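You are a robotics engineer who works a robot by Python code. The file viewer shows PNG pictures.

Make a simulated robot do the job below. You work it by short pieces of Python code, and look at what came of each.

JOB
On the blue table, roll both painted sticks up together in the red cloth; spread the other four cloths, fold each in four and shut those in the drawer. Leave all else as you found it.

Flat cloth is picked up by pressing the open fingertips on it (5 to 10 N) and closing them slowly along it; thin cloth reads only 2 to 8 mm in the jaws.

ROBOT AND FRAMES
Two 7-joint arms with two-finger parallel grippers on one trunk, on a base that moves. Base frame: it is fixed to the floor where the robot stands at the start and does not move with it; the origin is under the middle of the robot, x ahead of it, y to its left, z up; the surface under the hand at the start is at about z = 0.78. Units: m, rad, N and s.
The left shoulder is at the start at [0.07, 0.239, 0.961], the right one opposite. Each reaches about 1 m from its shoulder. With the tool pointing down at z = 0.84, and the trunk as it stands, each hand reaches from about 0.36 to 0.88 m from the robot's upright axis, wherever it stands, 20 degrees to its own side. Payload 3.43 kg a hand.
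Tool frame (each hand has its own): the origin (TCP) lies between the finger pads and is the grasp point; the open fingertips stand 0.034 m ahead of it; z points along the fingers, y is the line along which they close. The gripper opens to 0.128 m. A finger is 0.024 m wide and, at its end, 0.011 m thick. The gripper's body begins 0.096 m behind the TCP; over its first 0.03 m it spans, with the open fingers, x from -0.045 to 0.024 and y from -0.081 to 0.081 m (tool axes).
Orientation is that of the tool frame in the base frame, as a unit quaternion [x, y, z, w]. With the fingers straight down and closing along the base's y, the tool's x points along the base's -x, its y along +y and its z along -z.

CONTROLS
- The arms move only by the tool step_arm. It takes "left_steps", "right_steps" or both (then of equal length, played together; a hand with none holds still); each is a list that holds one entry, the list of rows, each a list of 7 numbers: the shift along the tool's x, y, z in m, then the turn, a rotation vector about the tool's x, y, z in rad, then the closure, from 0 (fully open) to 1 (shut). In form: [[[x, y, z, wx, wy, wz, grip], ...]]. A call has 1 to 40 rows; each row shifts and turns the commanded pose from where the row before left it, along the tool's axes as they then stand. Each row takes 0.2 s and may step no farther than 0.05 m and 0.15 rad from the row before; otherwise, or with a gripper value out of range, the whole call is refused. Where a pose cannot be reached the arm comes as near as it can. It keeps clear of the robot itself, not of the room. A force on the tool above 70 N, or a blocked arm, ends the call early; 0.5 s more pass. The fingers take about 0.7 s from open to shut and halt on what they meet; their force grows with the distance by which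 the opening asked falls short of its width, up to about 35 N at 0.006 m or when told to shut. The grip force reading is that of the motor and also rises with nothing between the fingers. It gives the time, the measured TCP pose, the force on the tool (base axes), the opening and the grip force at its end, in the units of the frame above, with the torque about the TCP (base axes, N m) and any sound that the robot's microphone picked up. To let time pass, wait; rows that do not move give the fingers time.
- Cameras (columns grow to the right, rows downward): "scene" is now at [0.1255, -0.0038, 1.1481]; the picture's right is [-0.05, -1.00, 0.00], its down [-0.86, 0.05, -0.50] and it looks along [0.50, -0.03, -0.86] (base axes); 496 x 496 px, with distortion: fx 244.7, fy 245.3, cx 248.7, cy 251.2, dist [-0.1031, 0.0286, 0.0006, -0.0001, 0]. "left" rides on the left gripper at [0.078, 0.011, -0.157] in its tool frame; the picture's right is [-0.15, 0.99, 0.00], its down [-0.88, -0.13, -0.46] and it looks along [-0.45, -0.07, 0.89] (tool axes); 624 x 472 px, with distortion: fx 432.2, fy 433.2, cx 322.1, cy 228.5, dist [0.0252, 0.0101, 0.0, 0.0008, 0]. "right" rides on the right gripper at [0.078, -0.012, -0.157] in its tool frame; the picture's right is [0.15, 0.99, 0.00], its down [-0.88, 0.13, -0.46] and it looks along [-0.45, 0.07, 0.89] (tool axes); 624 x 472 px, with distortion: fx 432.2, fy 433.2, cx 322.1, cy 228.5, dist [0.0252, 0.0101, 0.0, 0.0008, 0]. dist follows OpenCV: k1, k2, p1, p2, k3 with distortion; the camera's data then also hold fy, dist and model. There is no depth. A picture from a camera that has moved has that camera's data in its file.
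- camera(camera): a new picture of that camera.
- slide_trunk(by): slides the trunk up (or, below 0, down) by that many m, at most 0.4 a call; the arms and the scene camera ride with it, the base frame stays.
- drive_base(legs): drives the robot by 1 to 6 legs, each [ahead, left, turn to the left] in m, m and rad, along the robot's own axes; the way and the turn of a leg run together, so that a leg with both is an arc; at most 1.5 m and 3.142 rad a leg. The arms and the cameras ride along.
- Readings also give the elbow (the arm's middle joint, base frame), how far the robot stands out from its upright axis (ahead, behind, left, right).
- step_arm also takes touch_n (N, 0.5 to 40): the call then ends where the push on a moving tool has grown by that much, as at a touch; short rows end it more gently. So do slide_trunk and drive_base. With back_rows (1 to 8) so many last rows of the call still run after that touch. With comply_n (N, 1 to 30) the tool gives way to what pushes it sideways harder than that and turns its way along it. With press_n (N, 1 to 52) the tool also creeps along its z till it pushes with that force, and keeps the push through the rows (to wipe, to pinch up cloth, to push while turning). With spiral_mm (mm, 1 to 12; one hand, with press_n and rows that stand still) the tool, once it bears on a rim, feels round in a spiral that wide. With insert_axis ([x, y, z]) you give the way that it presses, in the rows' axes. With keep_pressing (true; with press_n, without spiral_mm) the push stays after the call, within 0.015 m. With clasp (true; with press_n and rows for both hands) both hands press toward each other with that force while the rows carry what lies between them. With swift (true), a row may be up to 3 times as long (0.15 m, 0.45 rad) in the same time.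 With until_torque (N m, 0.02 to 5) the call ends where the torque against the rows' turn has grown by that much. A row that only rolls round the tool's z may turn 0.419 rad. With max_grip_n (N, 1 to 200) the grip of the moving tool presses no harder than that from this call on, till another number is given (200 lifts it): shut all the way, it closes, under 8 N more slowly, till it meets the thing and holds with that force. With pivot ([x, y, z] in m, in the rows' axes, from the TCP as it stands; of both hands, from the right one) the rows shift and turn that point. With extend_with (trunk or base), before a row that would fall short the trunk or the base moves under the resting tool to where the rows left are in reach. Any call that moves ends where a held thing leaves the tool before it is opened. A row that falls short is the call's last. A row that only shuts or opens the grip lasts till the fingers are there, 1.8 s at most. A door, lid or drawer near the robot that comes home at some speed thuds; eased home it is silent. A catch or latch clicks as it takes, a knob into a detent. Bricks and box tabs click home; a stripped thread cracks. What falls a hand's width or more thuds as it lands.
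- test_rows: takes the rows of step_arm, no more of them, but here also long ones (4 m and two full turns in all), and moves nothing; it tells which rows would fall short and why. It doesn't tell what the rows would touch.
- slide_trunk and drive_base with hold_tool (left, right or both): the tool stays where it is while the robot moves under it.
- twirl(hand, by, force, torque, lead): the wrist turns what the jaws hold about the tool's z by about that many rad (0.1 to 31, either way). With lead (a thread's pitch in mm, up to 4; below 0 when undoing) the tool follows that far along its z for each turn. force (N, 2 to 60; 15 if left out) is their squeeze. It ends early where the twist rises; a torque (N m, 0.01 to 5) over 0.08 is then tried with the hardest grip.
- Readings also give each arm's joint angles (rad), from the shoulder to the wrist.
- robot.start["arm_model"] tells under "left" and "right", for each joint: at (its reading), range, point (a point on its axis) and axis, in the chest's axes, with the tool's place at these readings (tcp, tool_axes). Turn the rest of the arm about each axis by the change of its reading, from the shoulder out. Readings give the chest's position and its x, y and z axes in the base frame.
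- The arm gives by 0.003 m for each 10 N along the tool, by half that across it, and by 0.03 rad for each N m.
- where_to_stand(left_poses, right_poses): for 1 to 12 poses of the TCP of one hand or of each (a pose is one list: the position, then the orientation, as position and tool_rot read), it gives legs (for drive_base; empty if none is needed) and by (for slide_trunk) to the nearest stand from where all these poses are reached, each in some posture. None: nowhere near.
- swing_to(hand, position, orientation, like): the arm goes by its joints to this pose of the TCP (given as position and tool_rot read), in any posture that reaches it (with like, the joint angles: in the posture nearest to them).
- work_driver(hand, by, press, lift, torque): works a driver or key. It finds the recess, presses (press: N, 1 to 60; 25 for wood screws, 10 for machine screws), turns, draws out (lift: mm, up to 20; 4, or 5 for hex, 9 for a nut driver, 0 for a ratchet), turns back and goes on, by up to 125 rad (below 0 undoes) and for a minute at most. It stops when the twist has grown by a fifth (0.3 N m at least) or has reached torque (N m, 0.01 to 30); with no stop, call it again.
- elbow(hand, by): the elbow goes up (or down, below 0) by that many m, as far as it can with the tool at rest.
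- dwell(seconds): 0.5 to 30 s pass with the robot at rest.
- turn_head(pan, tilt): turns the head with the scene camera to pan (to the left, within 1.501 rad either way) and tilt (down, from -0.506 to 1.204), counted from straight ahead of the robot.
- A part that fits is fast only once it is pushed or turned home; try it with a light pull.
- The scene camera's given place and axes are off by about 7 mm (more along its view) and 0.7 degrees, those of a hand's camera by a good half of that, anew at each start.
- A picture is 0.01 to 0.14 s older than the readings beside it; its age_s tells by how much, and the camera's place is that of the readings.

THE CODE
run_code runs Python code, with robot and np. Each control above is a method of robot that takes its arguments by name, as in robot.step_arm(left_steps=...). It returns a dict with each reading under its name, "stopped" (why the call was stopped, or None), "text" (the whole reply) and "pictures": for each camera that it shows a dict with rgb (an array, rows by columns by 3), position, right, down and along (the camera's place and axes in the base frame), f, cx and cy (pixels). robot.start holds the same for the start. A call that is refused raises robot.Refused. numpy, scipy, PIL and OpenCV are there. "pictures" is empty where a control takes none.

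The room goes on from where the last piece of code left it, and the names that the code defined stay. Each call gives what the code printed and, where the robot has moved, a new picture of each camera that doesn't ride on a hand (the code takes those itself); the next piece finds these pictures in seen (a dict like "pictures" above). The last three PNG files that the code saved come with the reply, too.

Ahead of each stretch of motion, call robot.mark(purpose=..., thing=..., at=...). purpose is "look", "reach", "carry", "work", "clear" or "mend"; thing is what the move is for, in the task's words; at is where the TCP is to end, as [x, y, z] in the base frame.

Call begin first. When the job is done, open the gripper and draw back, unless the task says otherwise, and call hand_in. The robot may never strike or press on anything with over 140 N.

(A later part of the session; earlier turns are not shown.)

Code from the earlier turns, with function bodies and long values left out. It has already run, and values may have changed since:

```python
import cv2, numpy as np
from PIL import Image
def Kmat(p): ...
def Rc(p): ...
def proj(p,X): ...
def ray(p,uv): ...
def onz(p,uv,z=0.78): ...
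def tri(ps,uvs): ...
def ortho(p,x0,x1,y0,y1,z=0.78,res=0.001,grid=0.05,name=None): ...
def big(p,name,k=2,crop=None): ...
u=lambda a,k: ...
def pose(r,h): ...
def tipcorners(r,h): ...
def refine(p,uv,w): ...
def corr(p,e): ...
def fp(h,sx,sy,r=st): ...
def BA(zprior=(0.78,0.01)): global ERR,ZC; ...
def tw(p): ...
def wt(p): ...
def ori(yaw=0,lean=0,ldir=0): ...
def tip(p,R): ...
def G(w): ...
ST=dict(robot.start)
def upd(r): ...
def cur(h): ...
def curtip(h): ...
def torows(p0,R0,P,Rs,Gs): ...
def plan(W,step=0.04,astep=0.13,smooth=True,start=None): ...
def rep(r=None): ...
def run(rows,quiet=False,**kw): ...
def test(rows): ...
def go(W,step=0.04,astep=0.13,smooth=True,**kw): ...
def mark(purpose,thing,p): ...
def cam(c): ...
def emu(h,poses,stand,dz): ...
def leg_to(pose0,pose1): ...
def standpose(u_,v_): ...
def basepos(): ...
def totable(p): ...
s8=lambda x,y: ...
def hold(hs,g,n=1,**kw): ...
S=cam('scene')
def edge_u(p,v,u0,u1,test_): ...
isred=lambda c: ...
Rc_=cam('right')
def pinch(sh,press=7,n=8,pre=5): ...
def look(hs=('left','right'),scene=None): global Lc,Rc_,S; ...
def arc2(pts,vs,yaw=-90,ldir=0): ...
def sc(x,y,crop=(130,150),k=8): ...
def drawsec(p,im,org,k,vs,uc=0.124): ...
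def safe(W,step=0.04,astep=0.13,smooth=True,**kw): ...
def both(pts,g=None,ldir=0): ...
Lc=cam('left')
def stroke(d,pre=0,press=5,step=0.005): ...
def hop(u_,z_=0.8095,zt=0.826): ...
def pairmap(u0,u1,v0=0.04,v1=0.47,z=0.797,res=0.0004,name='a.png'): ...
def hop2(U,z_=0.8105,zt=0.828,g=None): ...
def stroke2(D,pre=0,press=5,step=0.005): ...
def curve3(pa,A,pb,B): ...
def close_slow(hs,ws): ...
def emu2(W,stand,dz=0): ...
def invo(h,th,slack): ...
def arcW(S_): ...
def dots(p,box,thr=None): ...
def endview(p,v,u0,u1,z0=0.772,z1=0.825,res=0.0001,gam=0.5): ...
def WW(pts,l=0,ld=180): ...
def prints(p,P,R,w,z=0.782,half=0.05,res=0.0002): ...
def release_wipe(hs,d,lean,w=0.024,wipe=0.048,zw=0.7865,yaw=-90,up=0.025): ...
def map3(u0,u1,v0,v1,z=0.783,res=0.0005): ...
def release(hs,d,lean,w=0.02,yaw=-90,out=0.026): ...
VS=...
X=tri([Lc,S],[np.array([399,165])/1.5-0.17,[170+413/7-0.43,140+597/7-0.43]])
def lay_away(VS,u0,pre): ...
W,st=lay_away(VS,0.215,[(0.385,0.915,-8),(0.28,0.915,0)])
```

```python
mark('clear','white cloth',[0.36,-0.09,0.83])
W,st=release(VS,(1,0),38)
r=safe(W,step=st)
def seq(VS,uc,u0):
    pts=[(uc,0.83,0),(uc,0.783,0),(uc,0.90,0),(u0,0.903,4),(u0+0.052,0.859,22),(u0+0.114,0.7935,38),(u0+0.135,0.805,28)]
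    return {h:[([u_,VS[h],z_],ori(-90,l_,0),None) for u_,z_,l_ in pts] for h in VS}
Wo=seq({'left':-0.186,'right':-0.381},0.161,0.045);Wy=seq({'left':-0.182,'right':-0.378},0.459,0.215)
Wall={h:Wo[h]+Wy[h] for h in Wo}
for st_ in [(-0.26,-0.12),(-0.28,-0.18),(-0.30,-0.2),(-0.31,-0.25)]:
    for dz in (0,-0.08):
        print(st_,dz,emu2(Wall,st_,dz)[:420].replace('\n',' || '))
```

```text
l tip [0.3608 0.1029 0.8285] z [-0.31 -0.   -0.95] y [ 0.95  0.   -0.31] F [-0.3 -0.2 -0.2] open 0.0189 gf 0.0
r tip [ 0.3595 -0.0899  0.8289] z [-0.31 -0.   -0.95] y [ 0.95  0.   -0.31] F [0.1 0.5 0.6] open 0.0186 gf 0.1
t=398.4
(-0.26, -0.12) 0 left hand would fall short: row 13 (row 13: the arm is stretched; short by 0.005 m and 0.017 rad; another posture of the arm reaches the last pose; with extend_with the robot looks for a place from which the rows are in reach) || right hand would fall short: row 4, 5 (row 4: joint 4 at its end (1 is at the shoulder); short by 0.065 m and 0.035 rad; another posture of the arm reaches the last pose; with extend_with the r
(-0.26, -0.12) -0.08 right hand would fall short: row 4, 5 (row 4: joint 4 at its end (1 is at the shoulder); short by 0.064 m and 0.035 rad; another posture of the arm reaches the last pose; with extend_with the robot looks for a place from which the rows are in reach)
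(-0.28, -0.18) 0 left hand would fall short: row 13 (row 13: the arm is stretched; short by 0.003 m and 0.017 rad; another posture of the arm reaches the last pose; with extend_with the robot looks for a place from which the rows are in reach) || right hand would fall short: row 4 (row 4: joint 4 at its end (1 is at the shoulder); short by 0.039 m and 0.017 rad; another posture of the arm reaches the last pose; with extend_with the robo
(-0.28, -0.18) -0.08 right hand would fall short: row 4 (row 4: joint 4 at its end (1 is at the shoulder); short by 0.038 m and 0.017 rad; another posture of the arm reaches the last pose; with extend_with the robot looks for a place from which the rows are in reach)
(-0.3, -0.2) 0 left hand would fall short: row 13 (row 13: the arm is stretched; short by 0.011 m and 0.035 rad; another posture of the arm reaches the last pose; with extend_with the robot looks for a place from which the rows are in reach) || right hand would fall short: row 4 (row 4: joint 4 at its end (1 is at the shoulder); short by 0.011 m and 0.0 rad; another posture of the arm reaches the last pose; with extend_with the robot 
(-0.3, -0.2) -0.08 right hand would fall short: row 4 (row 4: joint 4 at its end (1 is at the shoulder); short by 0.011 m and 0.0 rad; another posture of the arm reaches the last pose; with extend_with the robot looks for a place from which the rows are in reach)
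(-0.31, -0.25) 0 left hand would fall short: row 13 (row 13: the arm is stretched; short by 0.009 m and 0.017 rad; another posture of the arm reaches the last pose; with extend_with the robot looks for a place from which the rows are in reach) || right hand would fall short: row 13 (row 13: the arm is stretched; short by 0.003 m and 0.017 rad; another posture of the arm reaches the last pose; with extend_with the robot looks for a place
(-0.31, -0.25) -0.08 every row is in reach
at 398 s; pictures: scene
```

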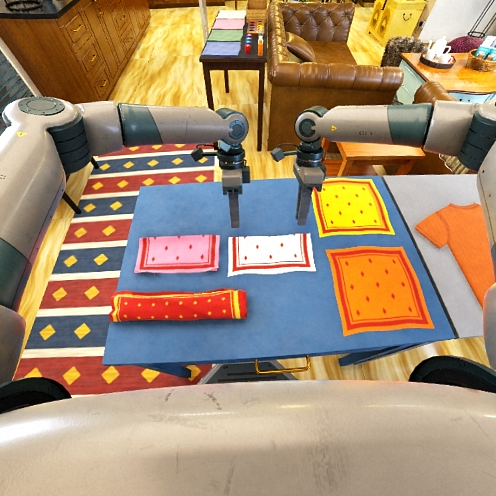

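```python
Wo=seq({'left':-0.186,'right':-0.381},0.161,0.06);Wy=seq({'left':-0.182,'right':-0.378},0.459,0.215)
Wall={h:Wo[h]+Wy[h] for h in Wo}
for st_ in [(-0.31,-0.19),(-0.315,-0.21),(-0.325,-0.22)]:
    for dz in (-0.08,-0.12):
        print(st_,dz,emu2(Wall,st_,dz)[:330].replace('\n',' || '))
Image.fromarray(ortho(cam('scene'),-0.2,0.15,-0.6,0.5,z=0.0,res=0.001,grid=0.05)).save('a.png')
```

```text
(-0.31, -0.19) -0.08 left hand would fall short: row 13 (row 13: joint 6 at its end (1 is at the shoulder); short by 0.008 m and 0.017 rad; another posture of the arm reaches the last pose; with extend_with the robot looks for a place from which the rows are in reach)
(-0.31, -0.19) -0.12 left hand would fall short: row 13 (row 13: joint 6 at its end (1 is at the shoulder); short by 0.005 m and 0.017 rad; another posture of the arm reaches the last pose; with extend_with the robot looks for a place from which the rows are in reach)
(-0.315, -0.21) -0.08 left hand would fall short: row 13 (row 13: the arm is stretched; short by 0.008 m and 0.017 rad; another posture of the arm reaches the last pose; with extend_with the robot looks for a place from which the rows are in reach)
(-0.315, -0.21) -0.12 left hand would fall short: row 13 (row 13: joint 6 at its end (1 is at the shoulder); short by 0.005 m and 0.017 rad; another posture of the arm reaches the last pose; with extend_with the robot looks for a place from which the rows are in reach)
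(-0.325, -0.22) -0.08 left hand would fall short: row 13, 14 (row 13: joint 6 at its end (1 is at the shoulder); short by 0.013 m and 0.035 rad; another posture of the arm reaches the last pose; with extend_with the robot looks for a place from which the rows are in reach)
(-0.325, -0.22) -0.12 left hand would fall short: row 13 (row 13: joint 6 at its end (1 is at the shoulder); short by 0.009 m and 0.035 rad; another posture of the arm reaches the last pose; with extend_with the robot looks for a place from which the rows are in reach)
at 398 s; pictures: scene, a.png
```

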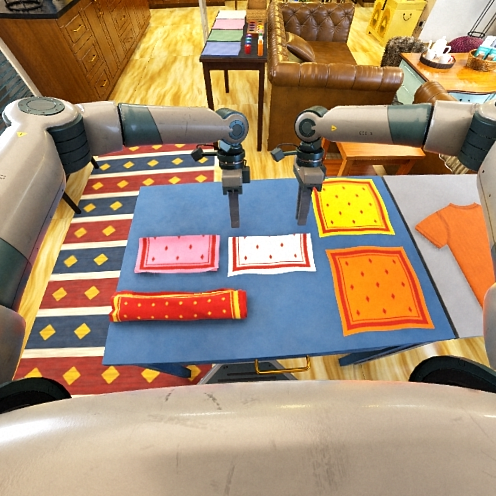

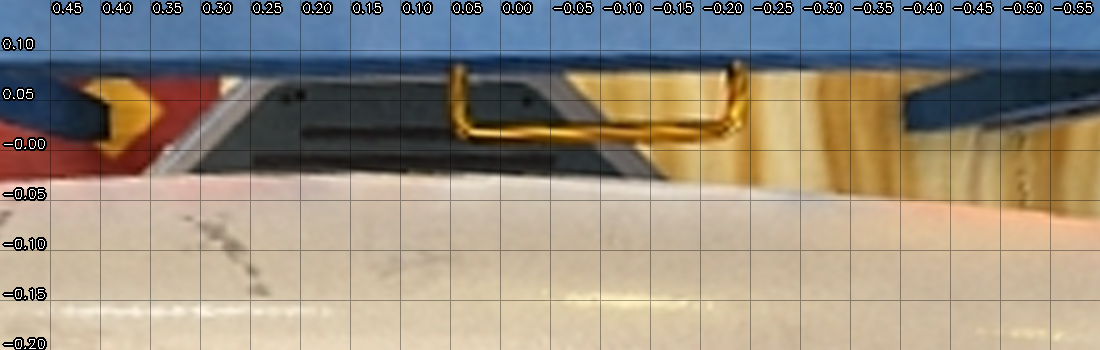

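```python
def seq(VS,uc,u0,le=38):
    pts=[(uc,0.83,0),(uc,0.783,0),(uc,0.90,0),(u0,0.903,4),(u0+0.052,0.859,22*le/38),(u0+0.114,0.7935,le),(u0+0.135,0.805,le-10)]
    return {h:[([u_,VS[h],z_],ori(-90,l_,0),None) for u_,z_,l_ in pts] for h in VS}
Wo=seq({'left':-0.186,'right':-0.381},0.161,0.06);Wy=seq({'left':-0.182,'right':-0.378},0.459,0.215,33)
t=emu2({h:Wo[h]+Wy[h] for h in Wo},(-0.305,-0.21),0);print(t[:400])
mark('reach','orange cloth',[0.161,-0.381,0.783])
r=upd(robot.drive_base(legs=[leg_to(np.array(ST['robot x, y, heading']),standpose(-0.305,-0.21))]));print(r['stopped'],basepos());rep(r)
r=safe({'left':[([0.161,-0.186,0.825],ori(-90),G(0.04))],'right':[([0.161,-0.381,0.825],ori(-90),G(0.04))]},step=0.03)
look(scene=(130,150,350,330,5))
map3(0.0,0.32,-0.45,-0.13)
```

```text
every row is in reach
None [-0.306 -0.206  0.004]
l tip [ 0.2641 -0.1982  0.8286] z [-0.31 -0.   -0.95] y [ 0.95  0.   -0.31] F [0.1 0.2 0.4] open 0.0189 gf 0.1
r tip [ 0.2632 -0.3913  0.8284] z [-0.31 -0.   -0.95] y [ 0.95  0.   -0.31] F [0.2 0.8 0.8] open 0.0186 gf 0.1
l tip [ 0.1609 -0.1854  0.8251] z [-0. -0. -1.] y [ 1.  0. -0.] F [-0.1 -0.3  0.5] open 0.0389 gf 0.1
r tip [ 0.1613 -0.3802  0.8257] z [-0.  0. -1.] y [ 1.  0. -0.] F [-0.1  0.8 -0.2] open 0.0386 gf 0.0
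t=402.9
at 403 s; pictures: scene, h.png, s.png, a.png
```

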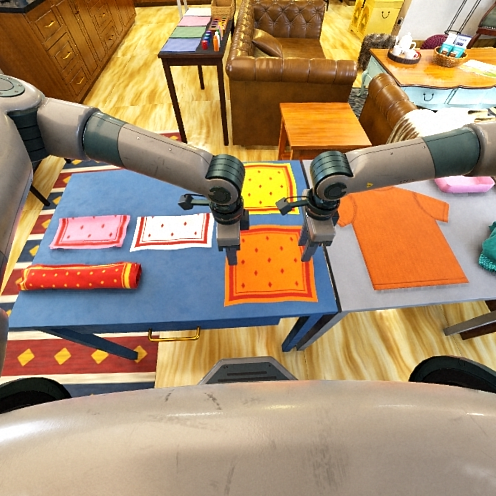

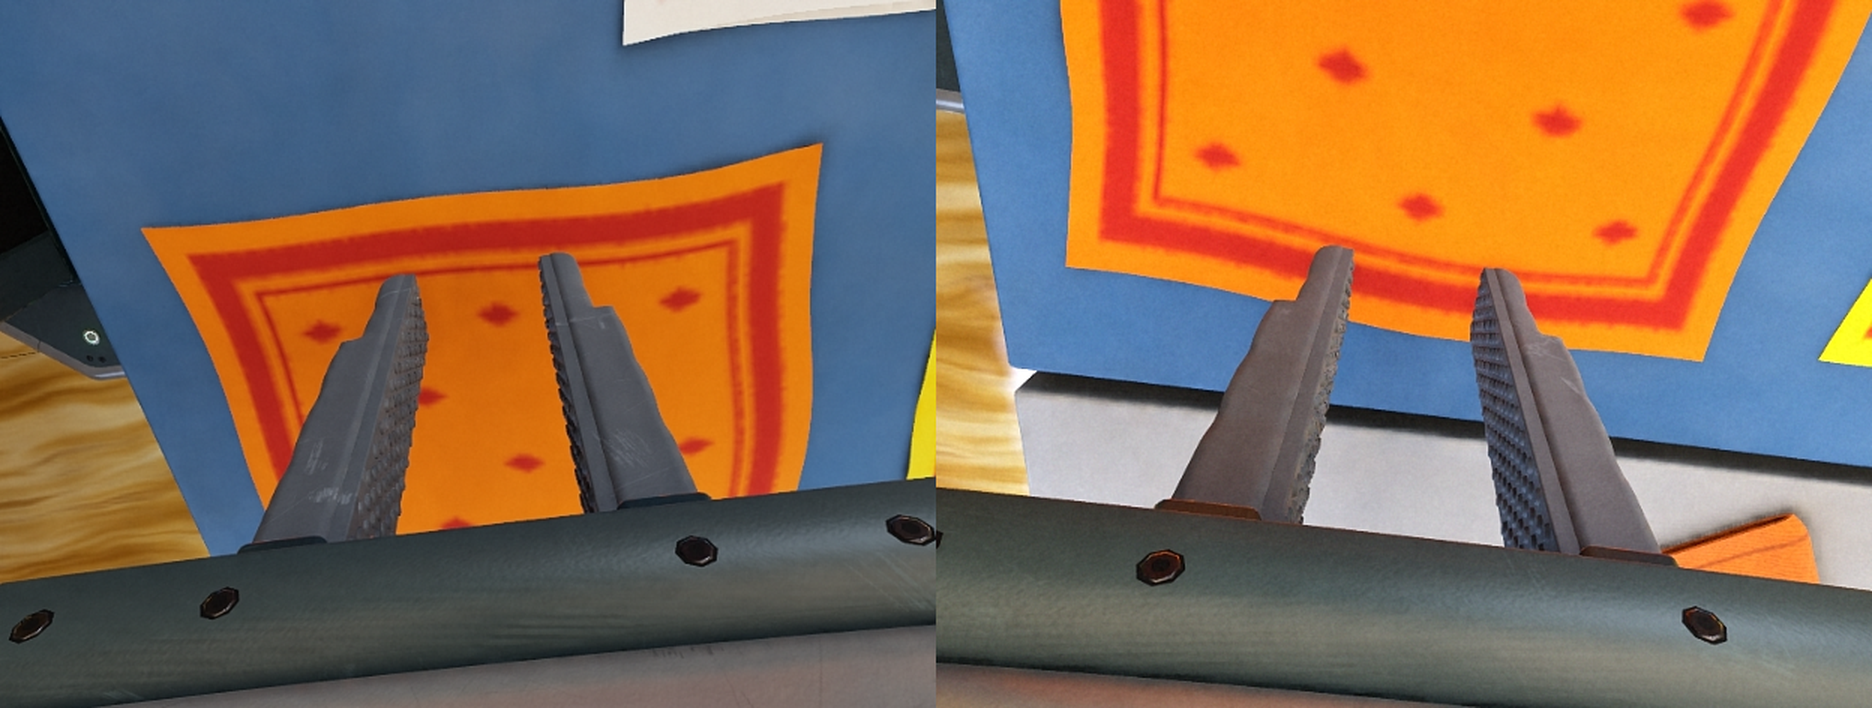

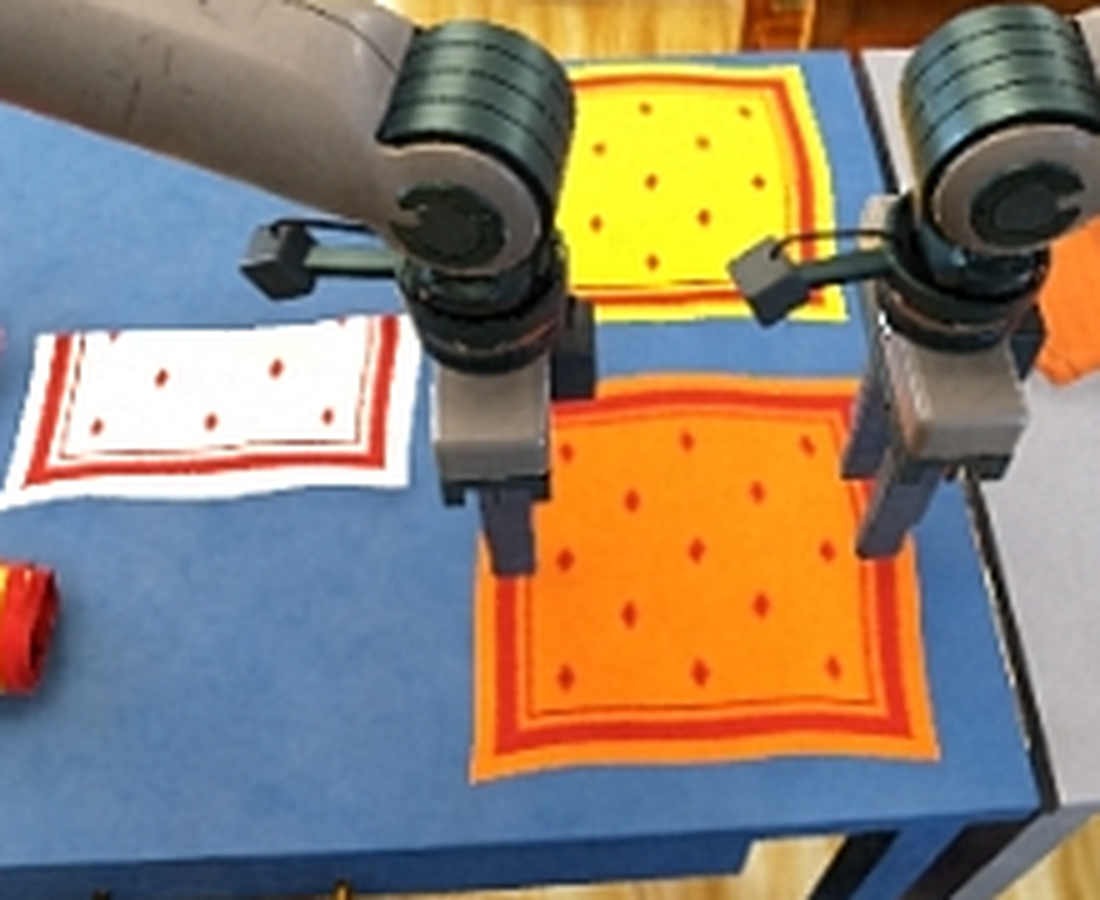

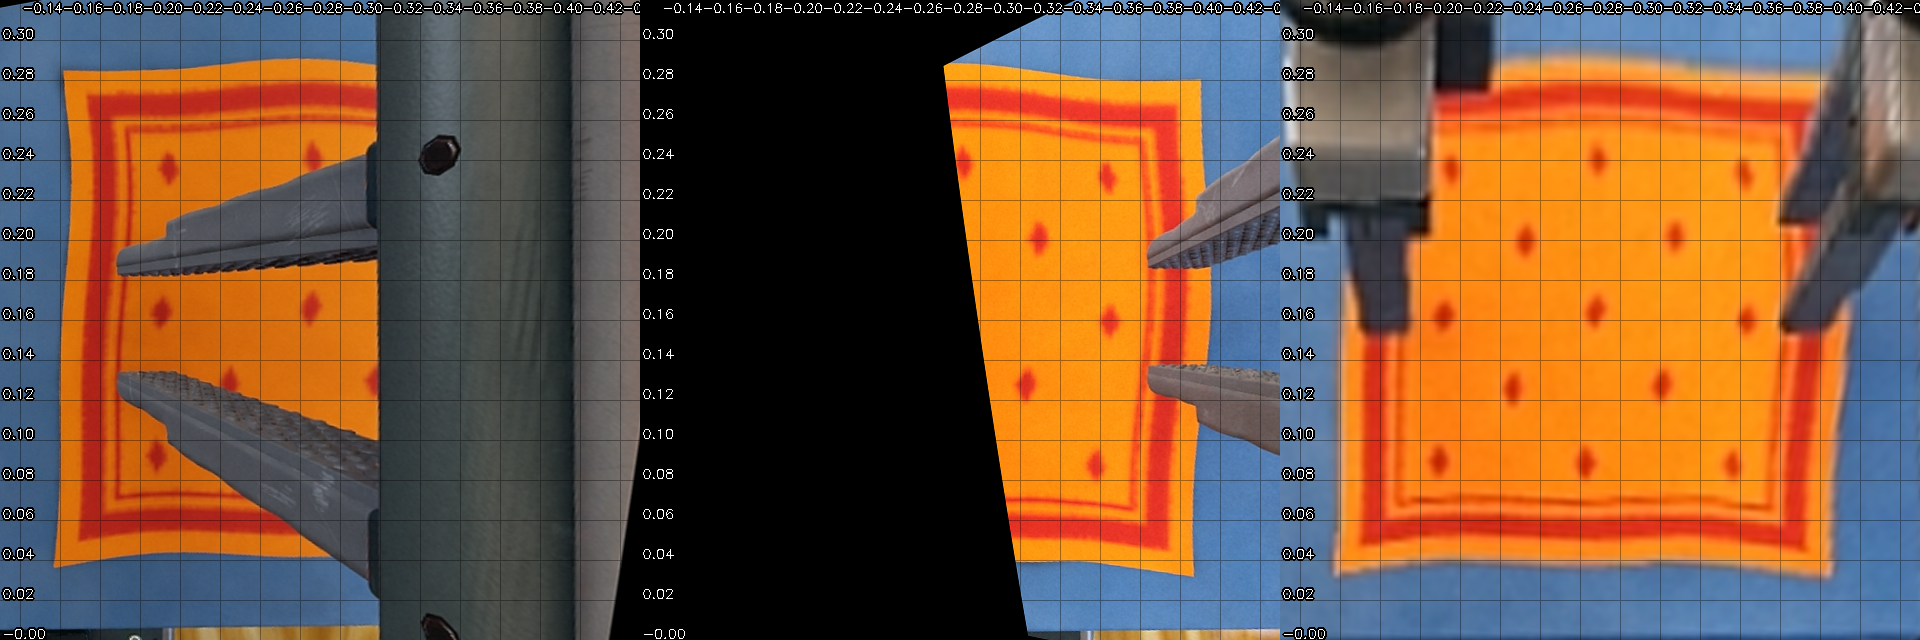

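```python
VS={'left':-0.188,'right':-0.380}
r=safe({'left':[([0.1632,-0.188,0.797],ori(-91),None),([0.1632,-0.188,0.7832],None,None)],'right':[([0.1584,-0.380,0.797],ori(-91),None),([0.1584,-0.380,0.7832],None,None)]},step=[0.016,0.008])
mark('work','orange cloth',[0.174,-0.38,0.793])
r=pinch({'left':[0,0,0],'right':[0,0,0]},pre=3,n=9,press=8)
if min(ST['left_opening'],ST['right_opening'])>0.001:
    VS={'left':-0.1875,'right':-0.3805}
    W,st=lay_away(VS,0.06,[(0.1605,0.83,0),(0.155,0.89,0),(0.125,0.916,0)]);st[0]=0.018;st[1]=0.024
    r=safe(W,step=st)
look(scene=(170,190,350,330,7))
```

```text
l tip [ 0.1632 -0.1873  0.7833] z [ 0.  0. -1.] y [ 1.   -0.02  0.  ] F [-0.2  0.2  0.9] open 0.0389 gf 0.1
r tip [ 0.1581 -0.3805  0.7829] z [-0. -0. -1.] y [ 1.   -0.02 -0.  ] F [-0.8 -0.1  0.7] open 0.0386 gf 0.1
t=404.6
  t=412.5 left joints allow a turn about the tool's z of: [3.142, -2.967] | right joints allow a turn about the tool's z of: [3.142, -3.142]
l tip [ 0.1634 -0.1881  0.7814] z [ 0.  0. -1.] y [ 1.   -0.02  0.  ] F [-0.3  0.6  8. ] open 0.0023 gf 9.8
r tip [ 0.1583 -0.3797  0.7812] z [ 0.  0. -1.] y [ 1.   -0.02  0.  ] F [-0.8 -0.1  7.1] open 0.0021 gf 8.6
l tip [ 0.1741 -0.1871  0.7902] z [-0.62 -0.01 -0.79] y [ 0.79 -0.   -0.62] F [-0.  -2.1  0.5] open 0.0021 gf 8.5
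r tip [ 0.1737 -0.3808  0.7907] z [-0.62  0.   -0.79] y [ 0.79 -0.01 -0.62] F [0.  2.8 2.7] open 0.0021 gf 8.4
t=417.6
at 418 s; pictures: scene, h.png, s.png
```

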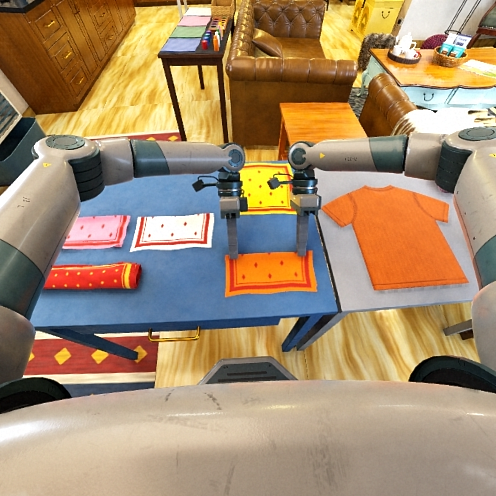

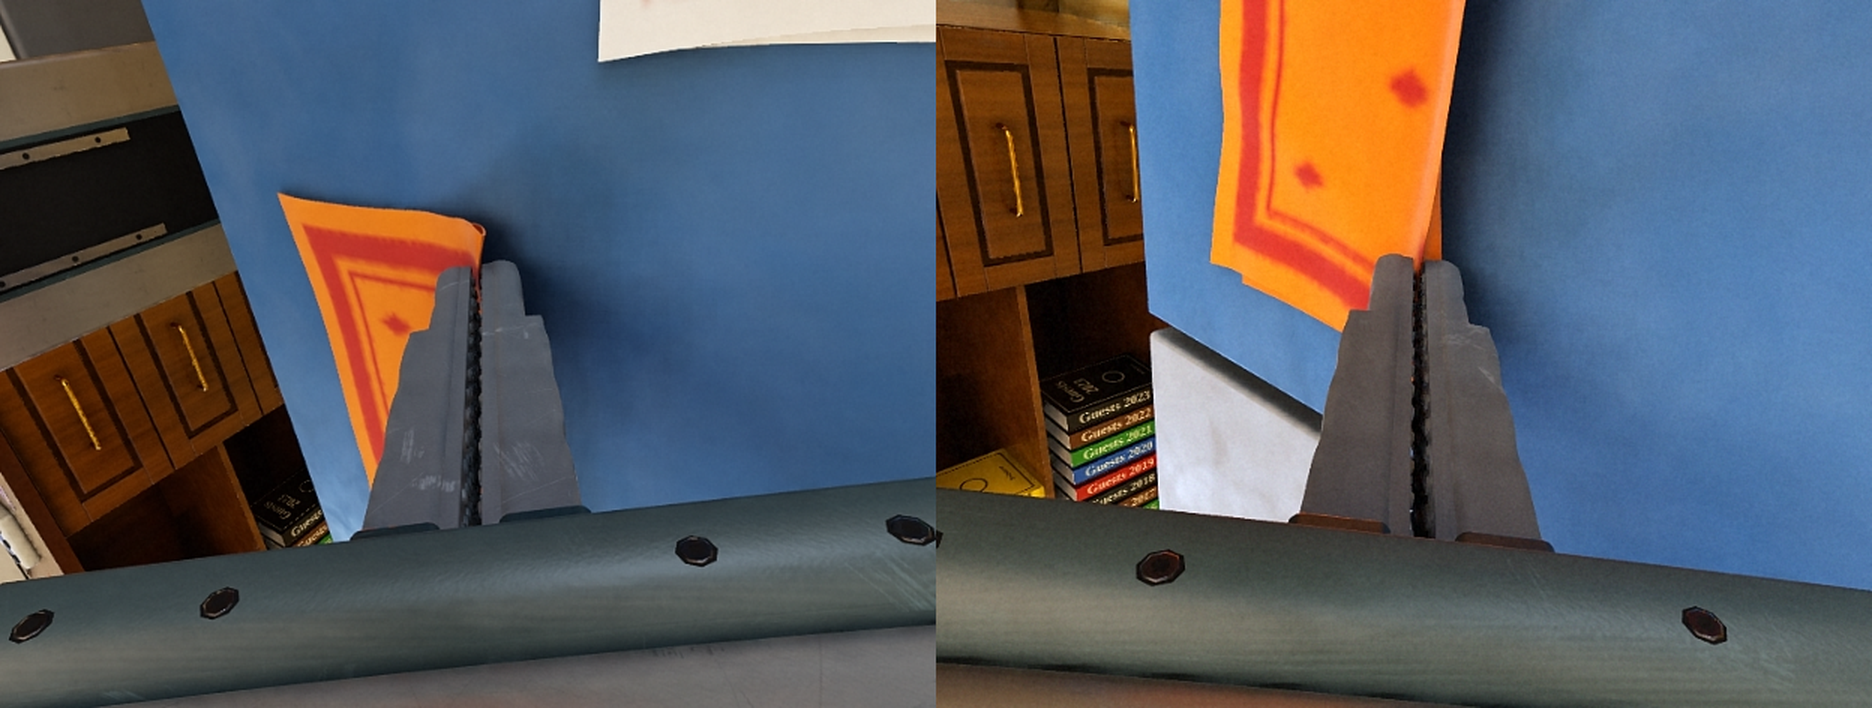

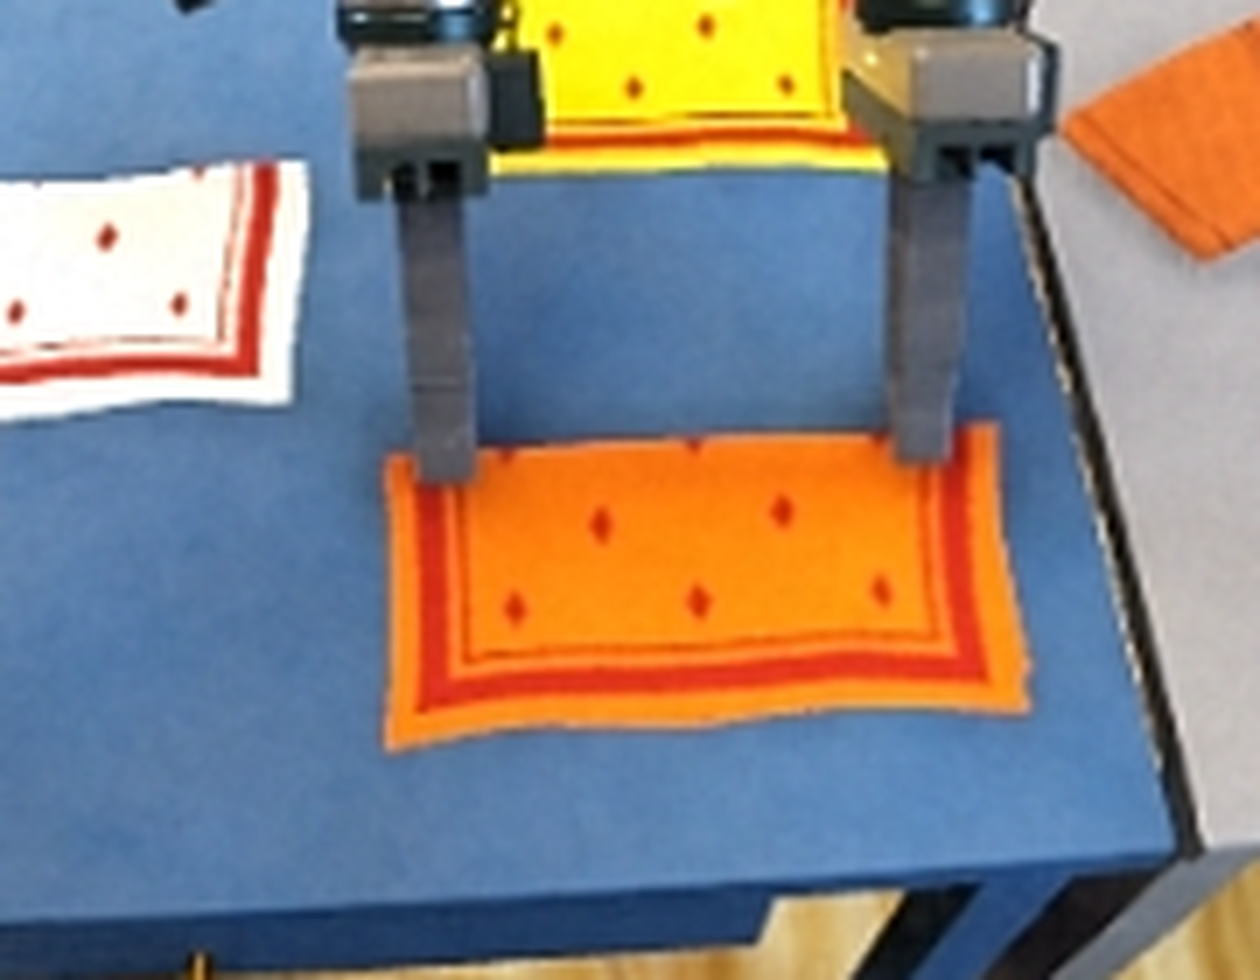

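```python
mark('clear','orange cloth',[0.21,-0.38,0.83])
W,st=release(VS,(1,0),38)
mark('reach','yellow cloth',[0.459,-0.378,0.783])
for h,v_ in(('left',-0.183),('right',-0.377)):
    W[h]+=[([0.30,v_,0.845],ori(-90,4,0),G(0.04)),([0.459,v_,0.825],ori(-90),None)]
r=safe(W,step=st+[0.035,0.035])
look(scene=(170,150,350,320,6))
map3(0.30,0.60,-0.45,-0.13)
```

```text
l tip [ 0.4591 -0.185   0.8258] z [ 0.  0. -1.] y [ 1. -0.  0.] F [-0.2  0.1  0.6] open 0.0391 gf 0.1
r tip [ 0.459  -0.3772  0.8249] z [-0.  0. -1.] y [ 1.  0. -0.] F [-0.1 -0.2  0.1] open 0.0391 gf 0.1
t=422.1
at 422 s; pictures: scene, h.png, s.png, a.png
```

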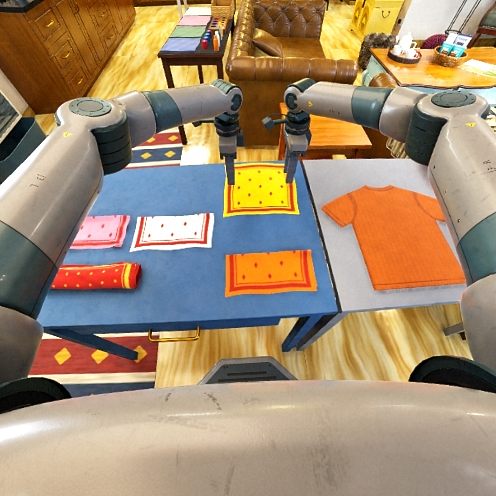

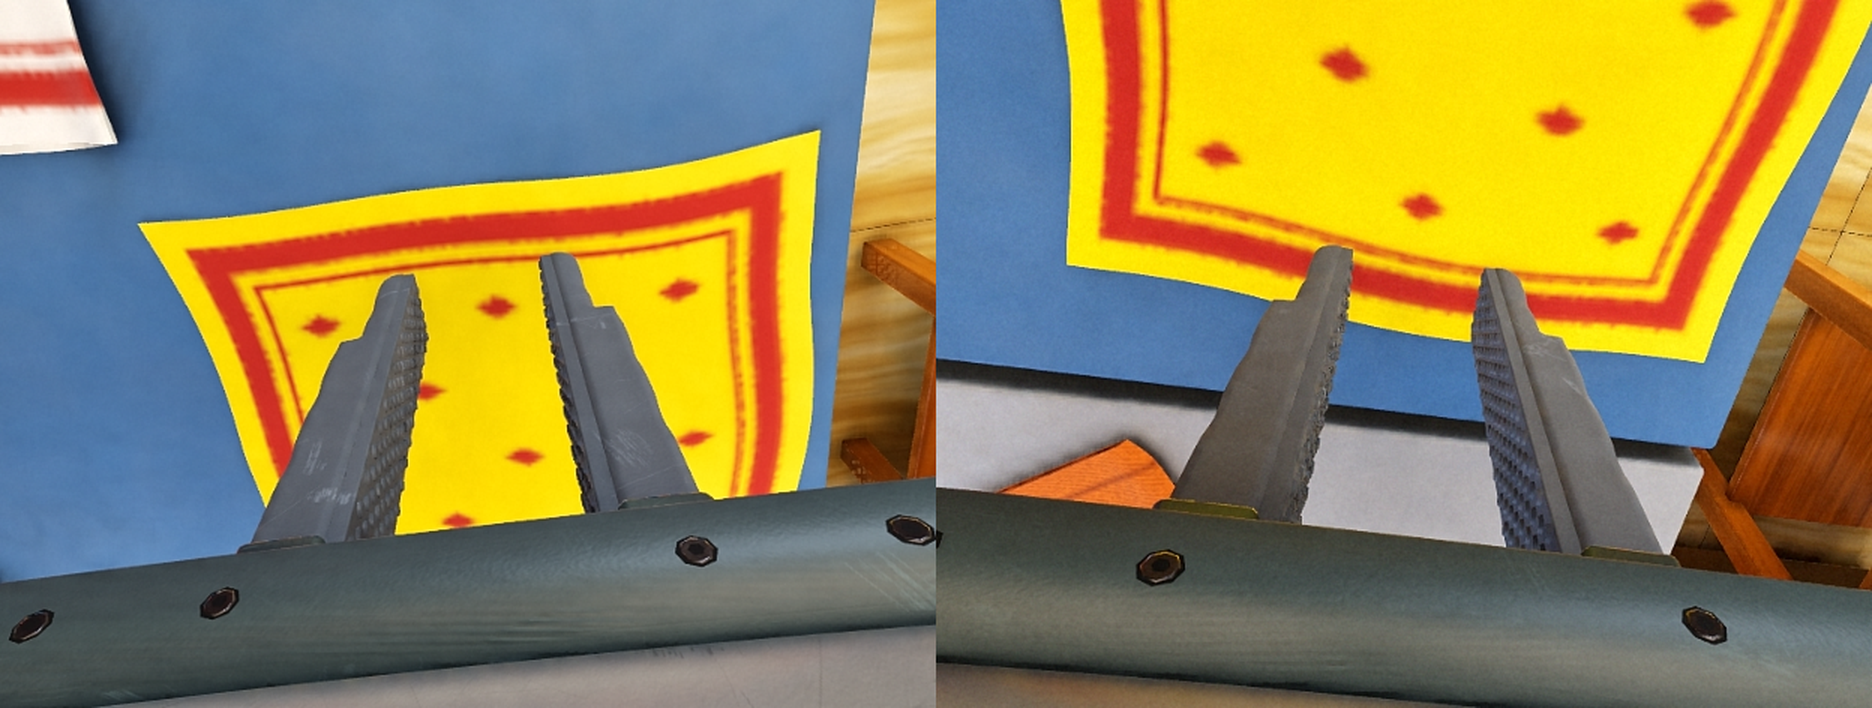

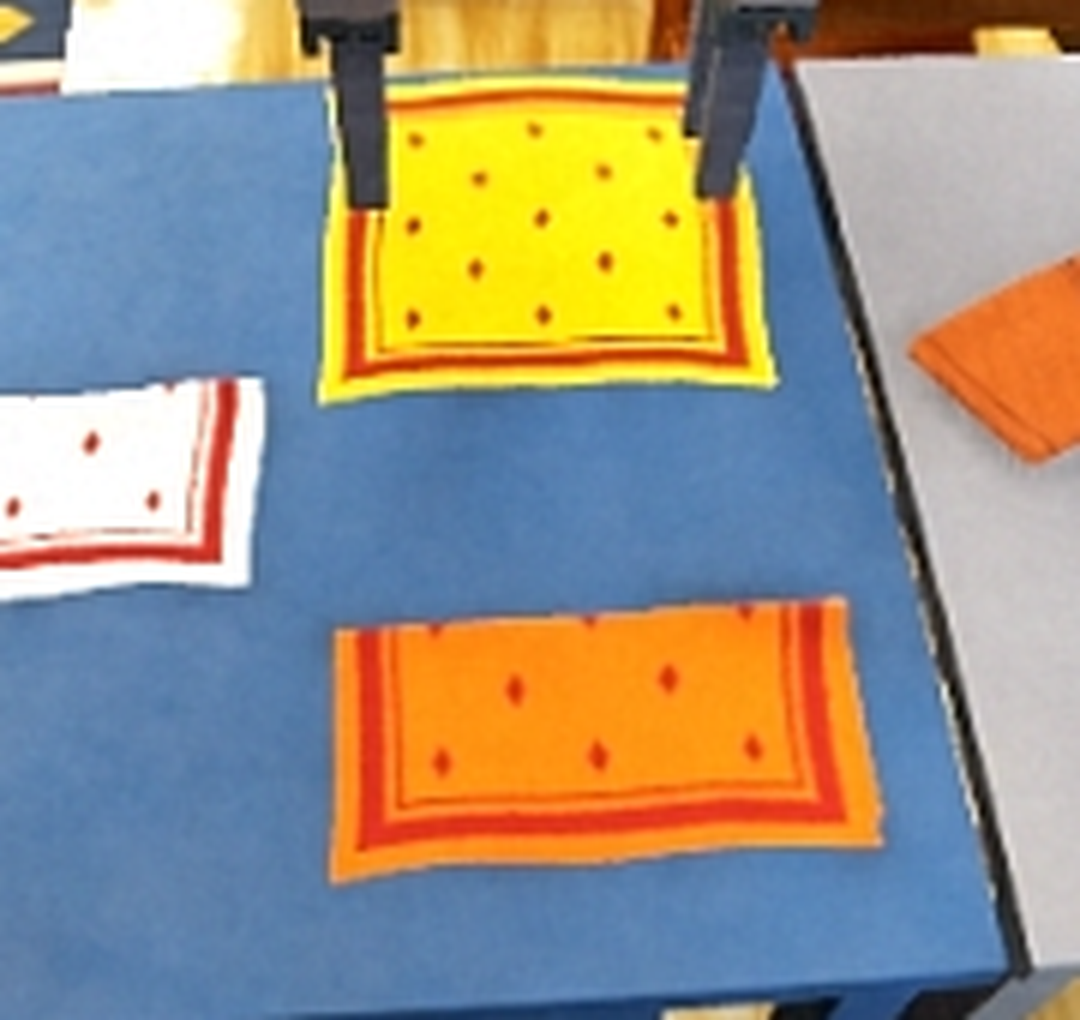

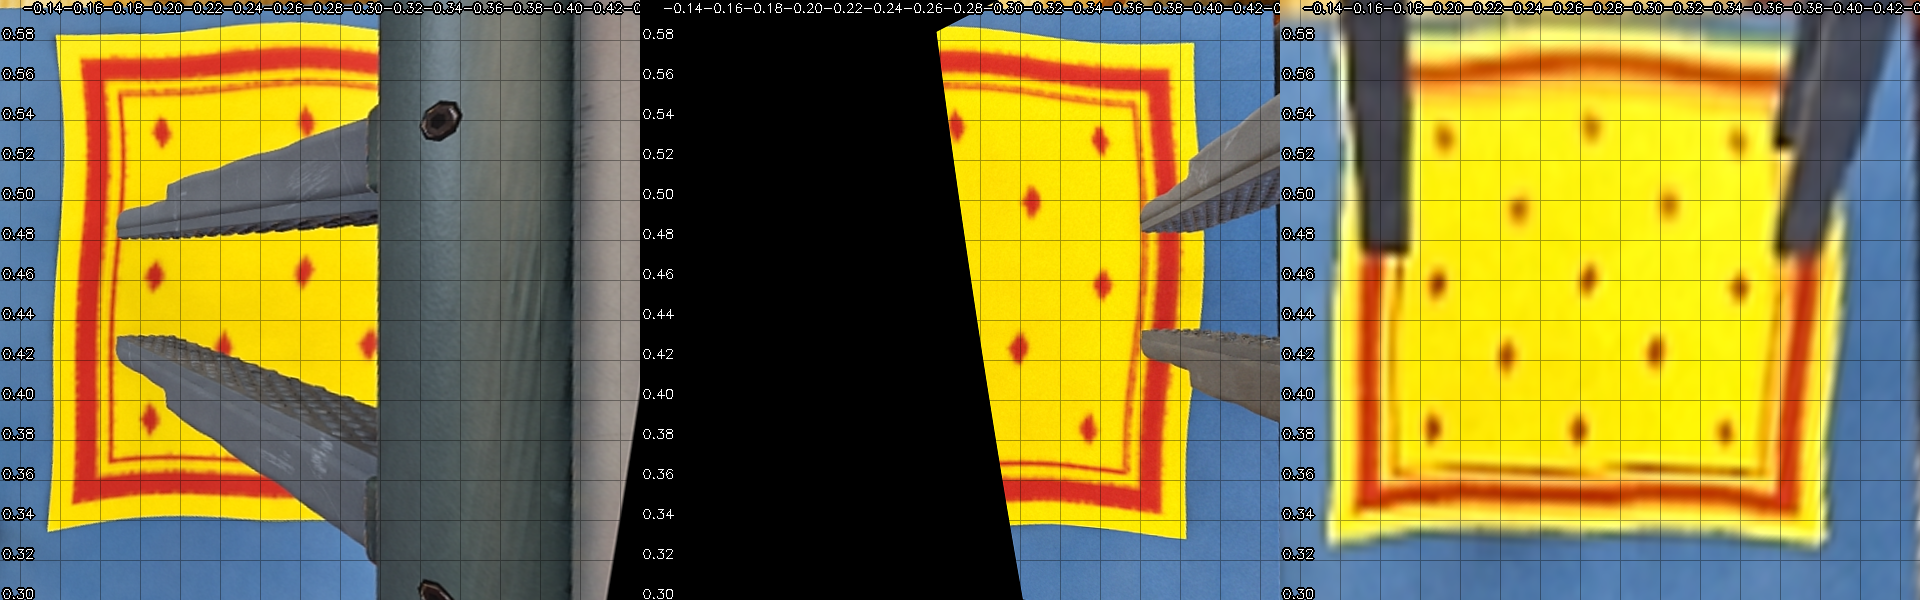

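```python
VS={'left':-0.184,'right':-0.376}
r=safe({'left':[([0.4595,-0.184,0.797],ori(-91),None),([0.4595,-0.184,0.7832],None,None)],'right':[([0.455,-0.376,0.797],ori(-91),None),([0.455,-0.376,0.7832],None,None)]},step=[0.016,0.008])
mark('work','yellow cloth',[0.337,-0.376,0.793])
r=pinch({'left':[0,0,0],'right':[0,0,0]},pre=3,n=9,press=8)
if min(ST['left_opening'],ST['right_opening'])>0.001:
    VS={'left':-0.1835,'right':-0.3765}
    pts=[(0.457,0.83,0),(0.45,0.89,0),(0.41,0.918,0),(0.29,0.918,0)];u0=0.223
    pts+=[(u0,0.906,4),(u0+0.004,0.892,8),(u0+0.022,0.881,13),(u0+0.052,0.862,20),(u0+0.080,0.835,26),(u0+0.102,0.809,30),(u0+0.114,0.7955,32)]
    W={h:[([u_,VS[h],z_],ori(-90,l_,0),None) for u_,z_,l_ in pts] for h in VS}
    r=safe(W,step=[0.018,0.024,0.028,0.03,0.022,0.008,0.013,0.017,0.018,0.017,0.011])
look(scene=(170,160,350,310,7))
```

```text
l tip [ 0.4596 -0.1838  0.7836] z [-0.  0. -1.] y [ 1.   -0.01 -0.  ] F [-0.3  0.4  0.3] open 0.0391 gf 0.0
r tip [ 0.4551 -0.3763  0.7831] z [ 0.  0. -1.] y [ 1.   -0.01  0.  ] F [-0.2 -0.5 -0.1] open 0.0391 gf 0.0
t=423.8
  t=428.6 left joints allow a turn about the tool's z of: [2.094, -3.84] | right joints allow a turn about the tool's z of: [3.84, -2.094]
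l tip [ 0.4599 -0.184   0.7813] z [ 0.  0. -1.] y [ 1.   -0.02  0.  ] F [ 0.5 -0.2  6.9] open 0.0018 gf 35.2
r tip [ 0.4557 -0.3758  0.7813] z [ 0.  0. -1.] y [ 1.   -0.02  0.  ] F [ 0.4 -0.6  8.8] open 0.0018 gf 35.5
l tip [ 0.3396 -0.1841  0.7913] z [-0.53 -0.   -0.85] y [ 0.85  0.   -0.53] F [ 0.  -0.5  0.5] open 0.0018 gf 34.9
r tip [ 0.3374 -0.3759  0.7905] z [-0.53 -0.   -0.85] y [ 0.85 -0.   -0.53] F [-0.   1.3  2. ] open 0.0018 gf 35.0
t=435.0
at 435 s; pictures: scene, h.png, s.png
```

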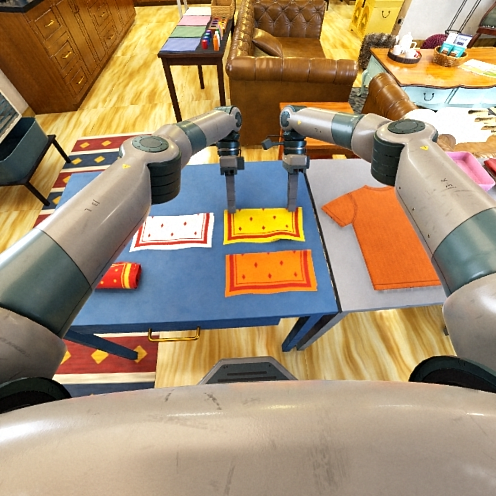

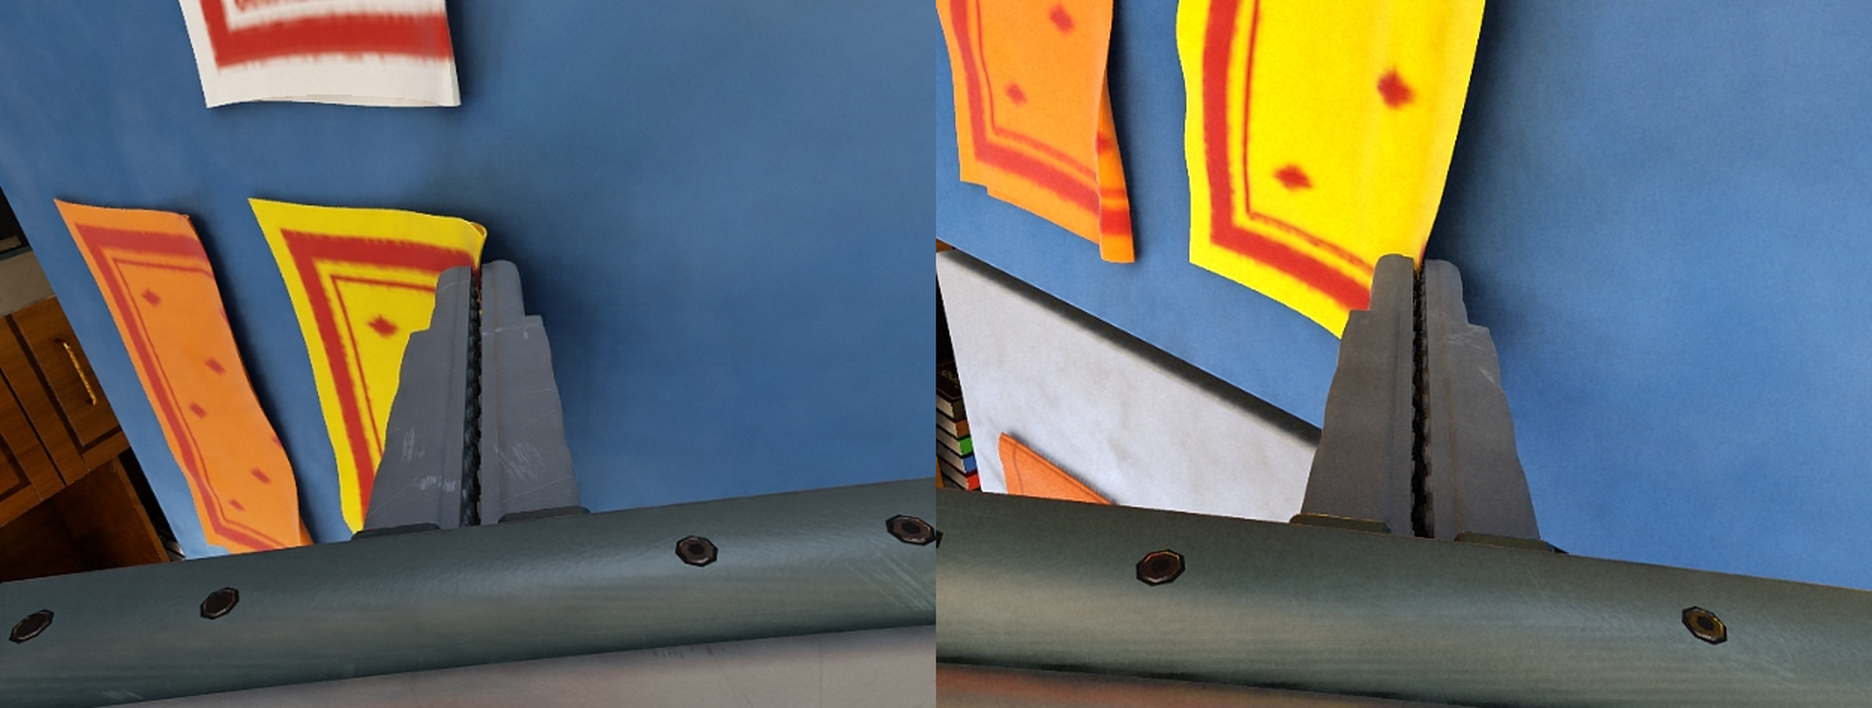

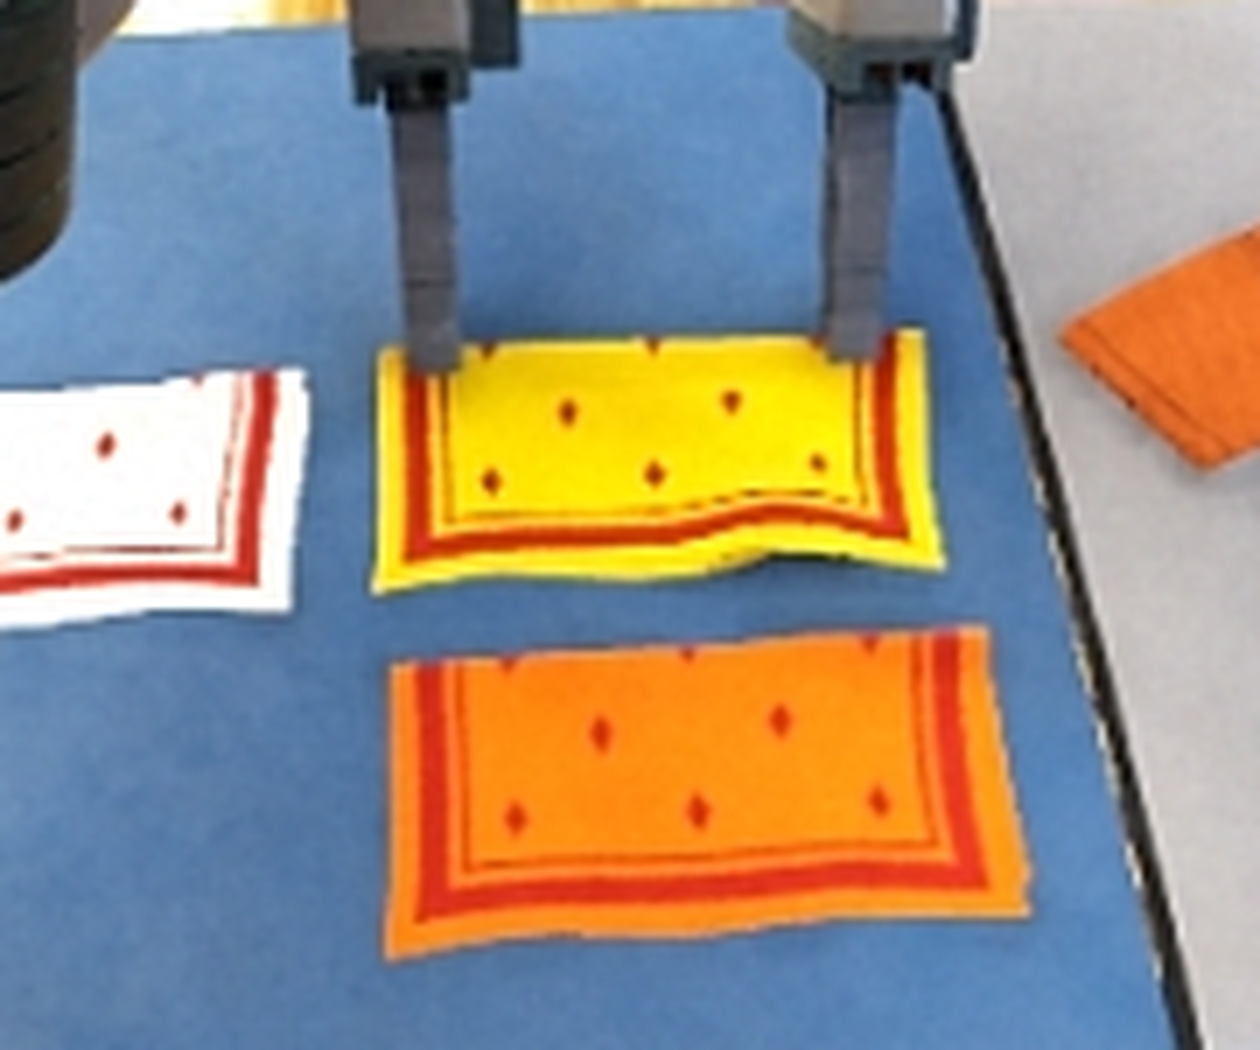

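```python
acc=np.mean([cam('scene')['rgb'].astype(float) for i in range(5)],0);P=dict(S);P['rgb']=acc.astype(np.uint8)
big(P,'s.png',14,(218,200,318,255))
big(Rc_,'b.png',4,(0,0,320,260))
big(Lc,'c.png',4,(20,110,340,380))
```

```text
at 435 s; pictures: s.png, b.png, c.png
```

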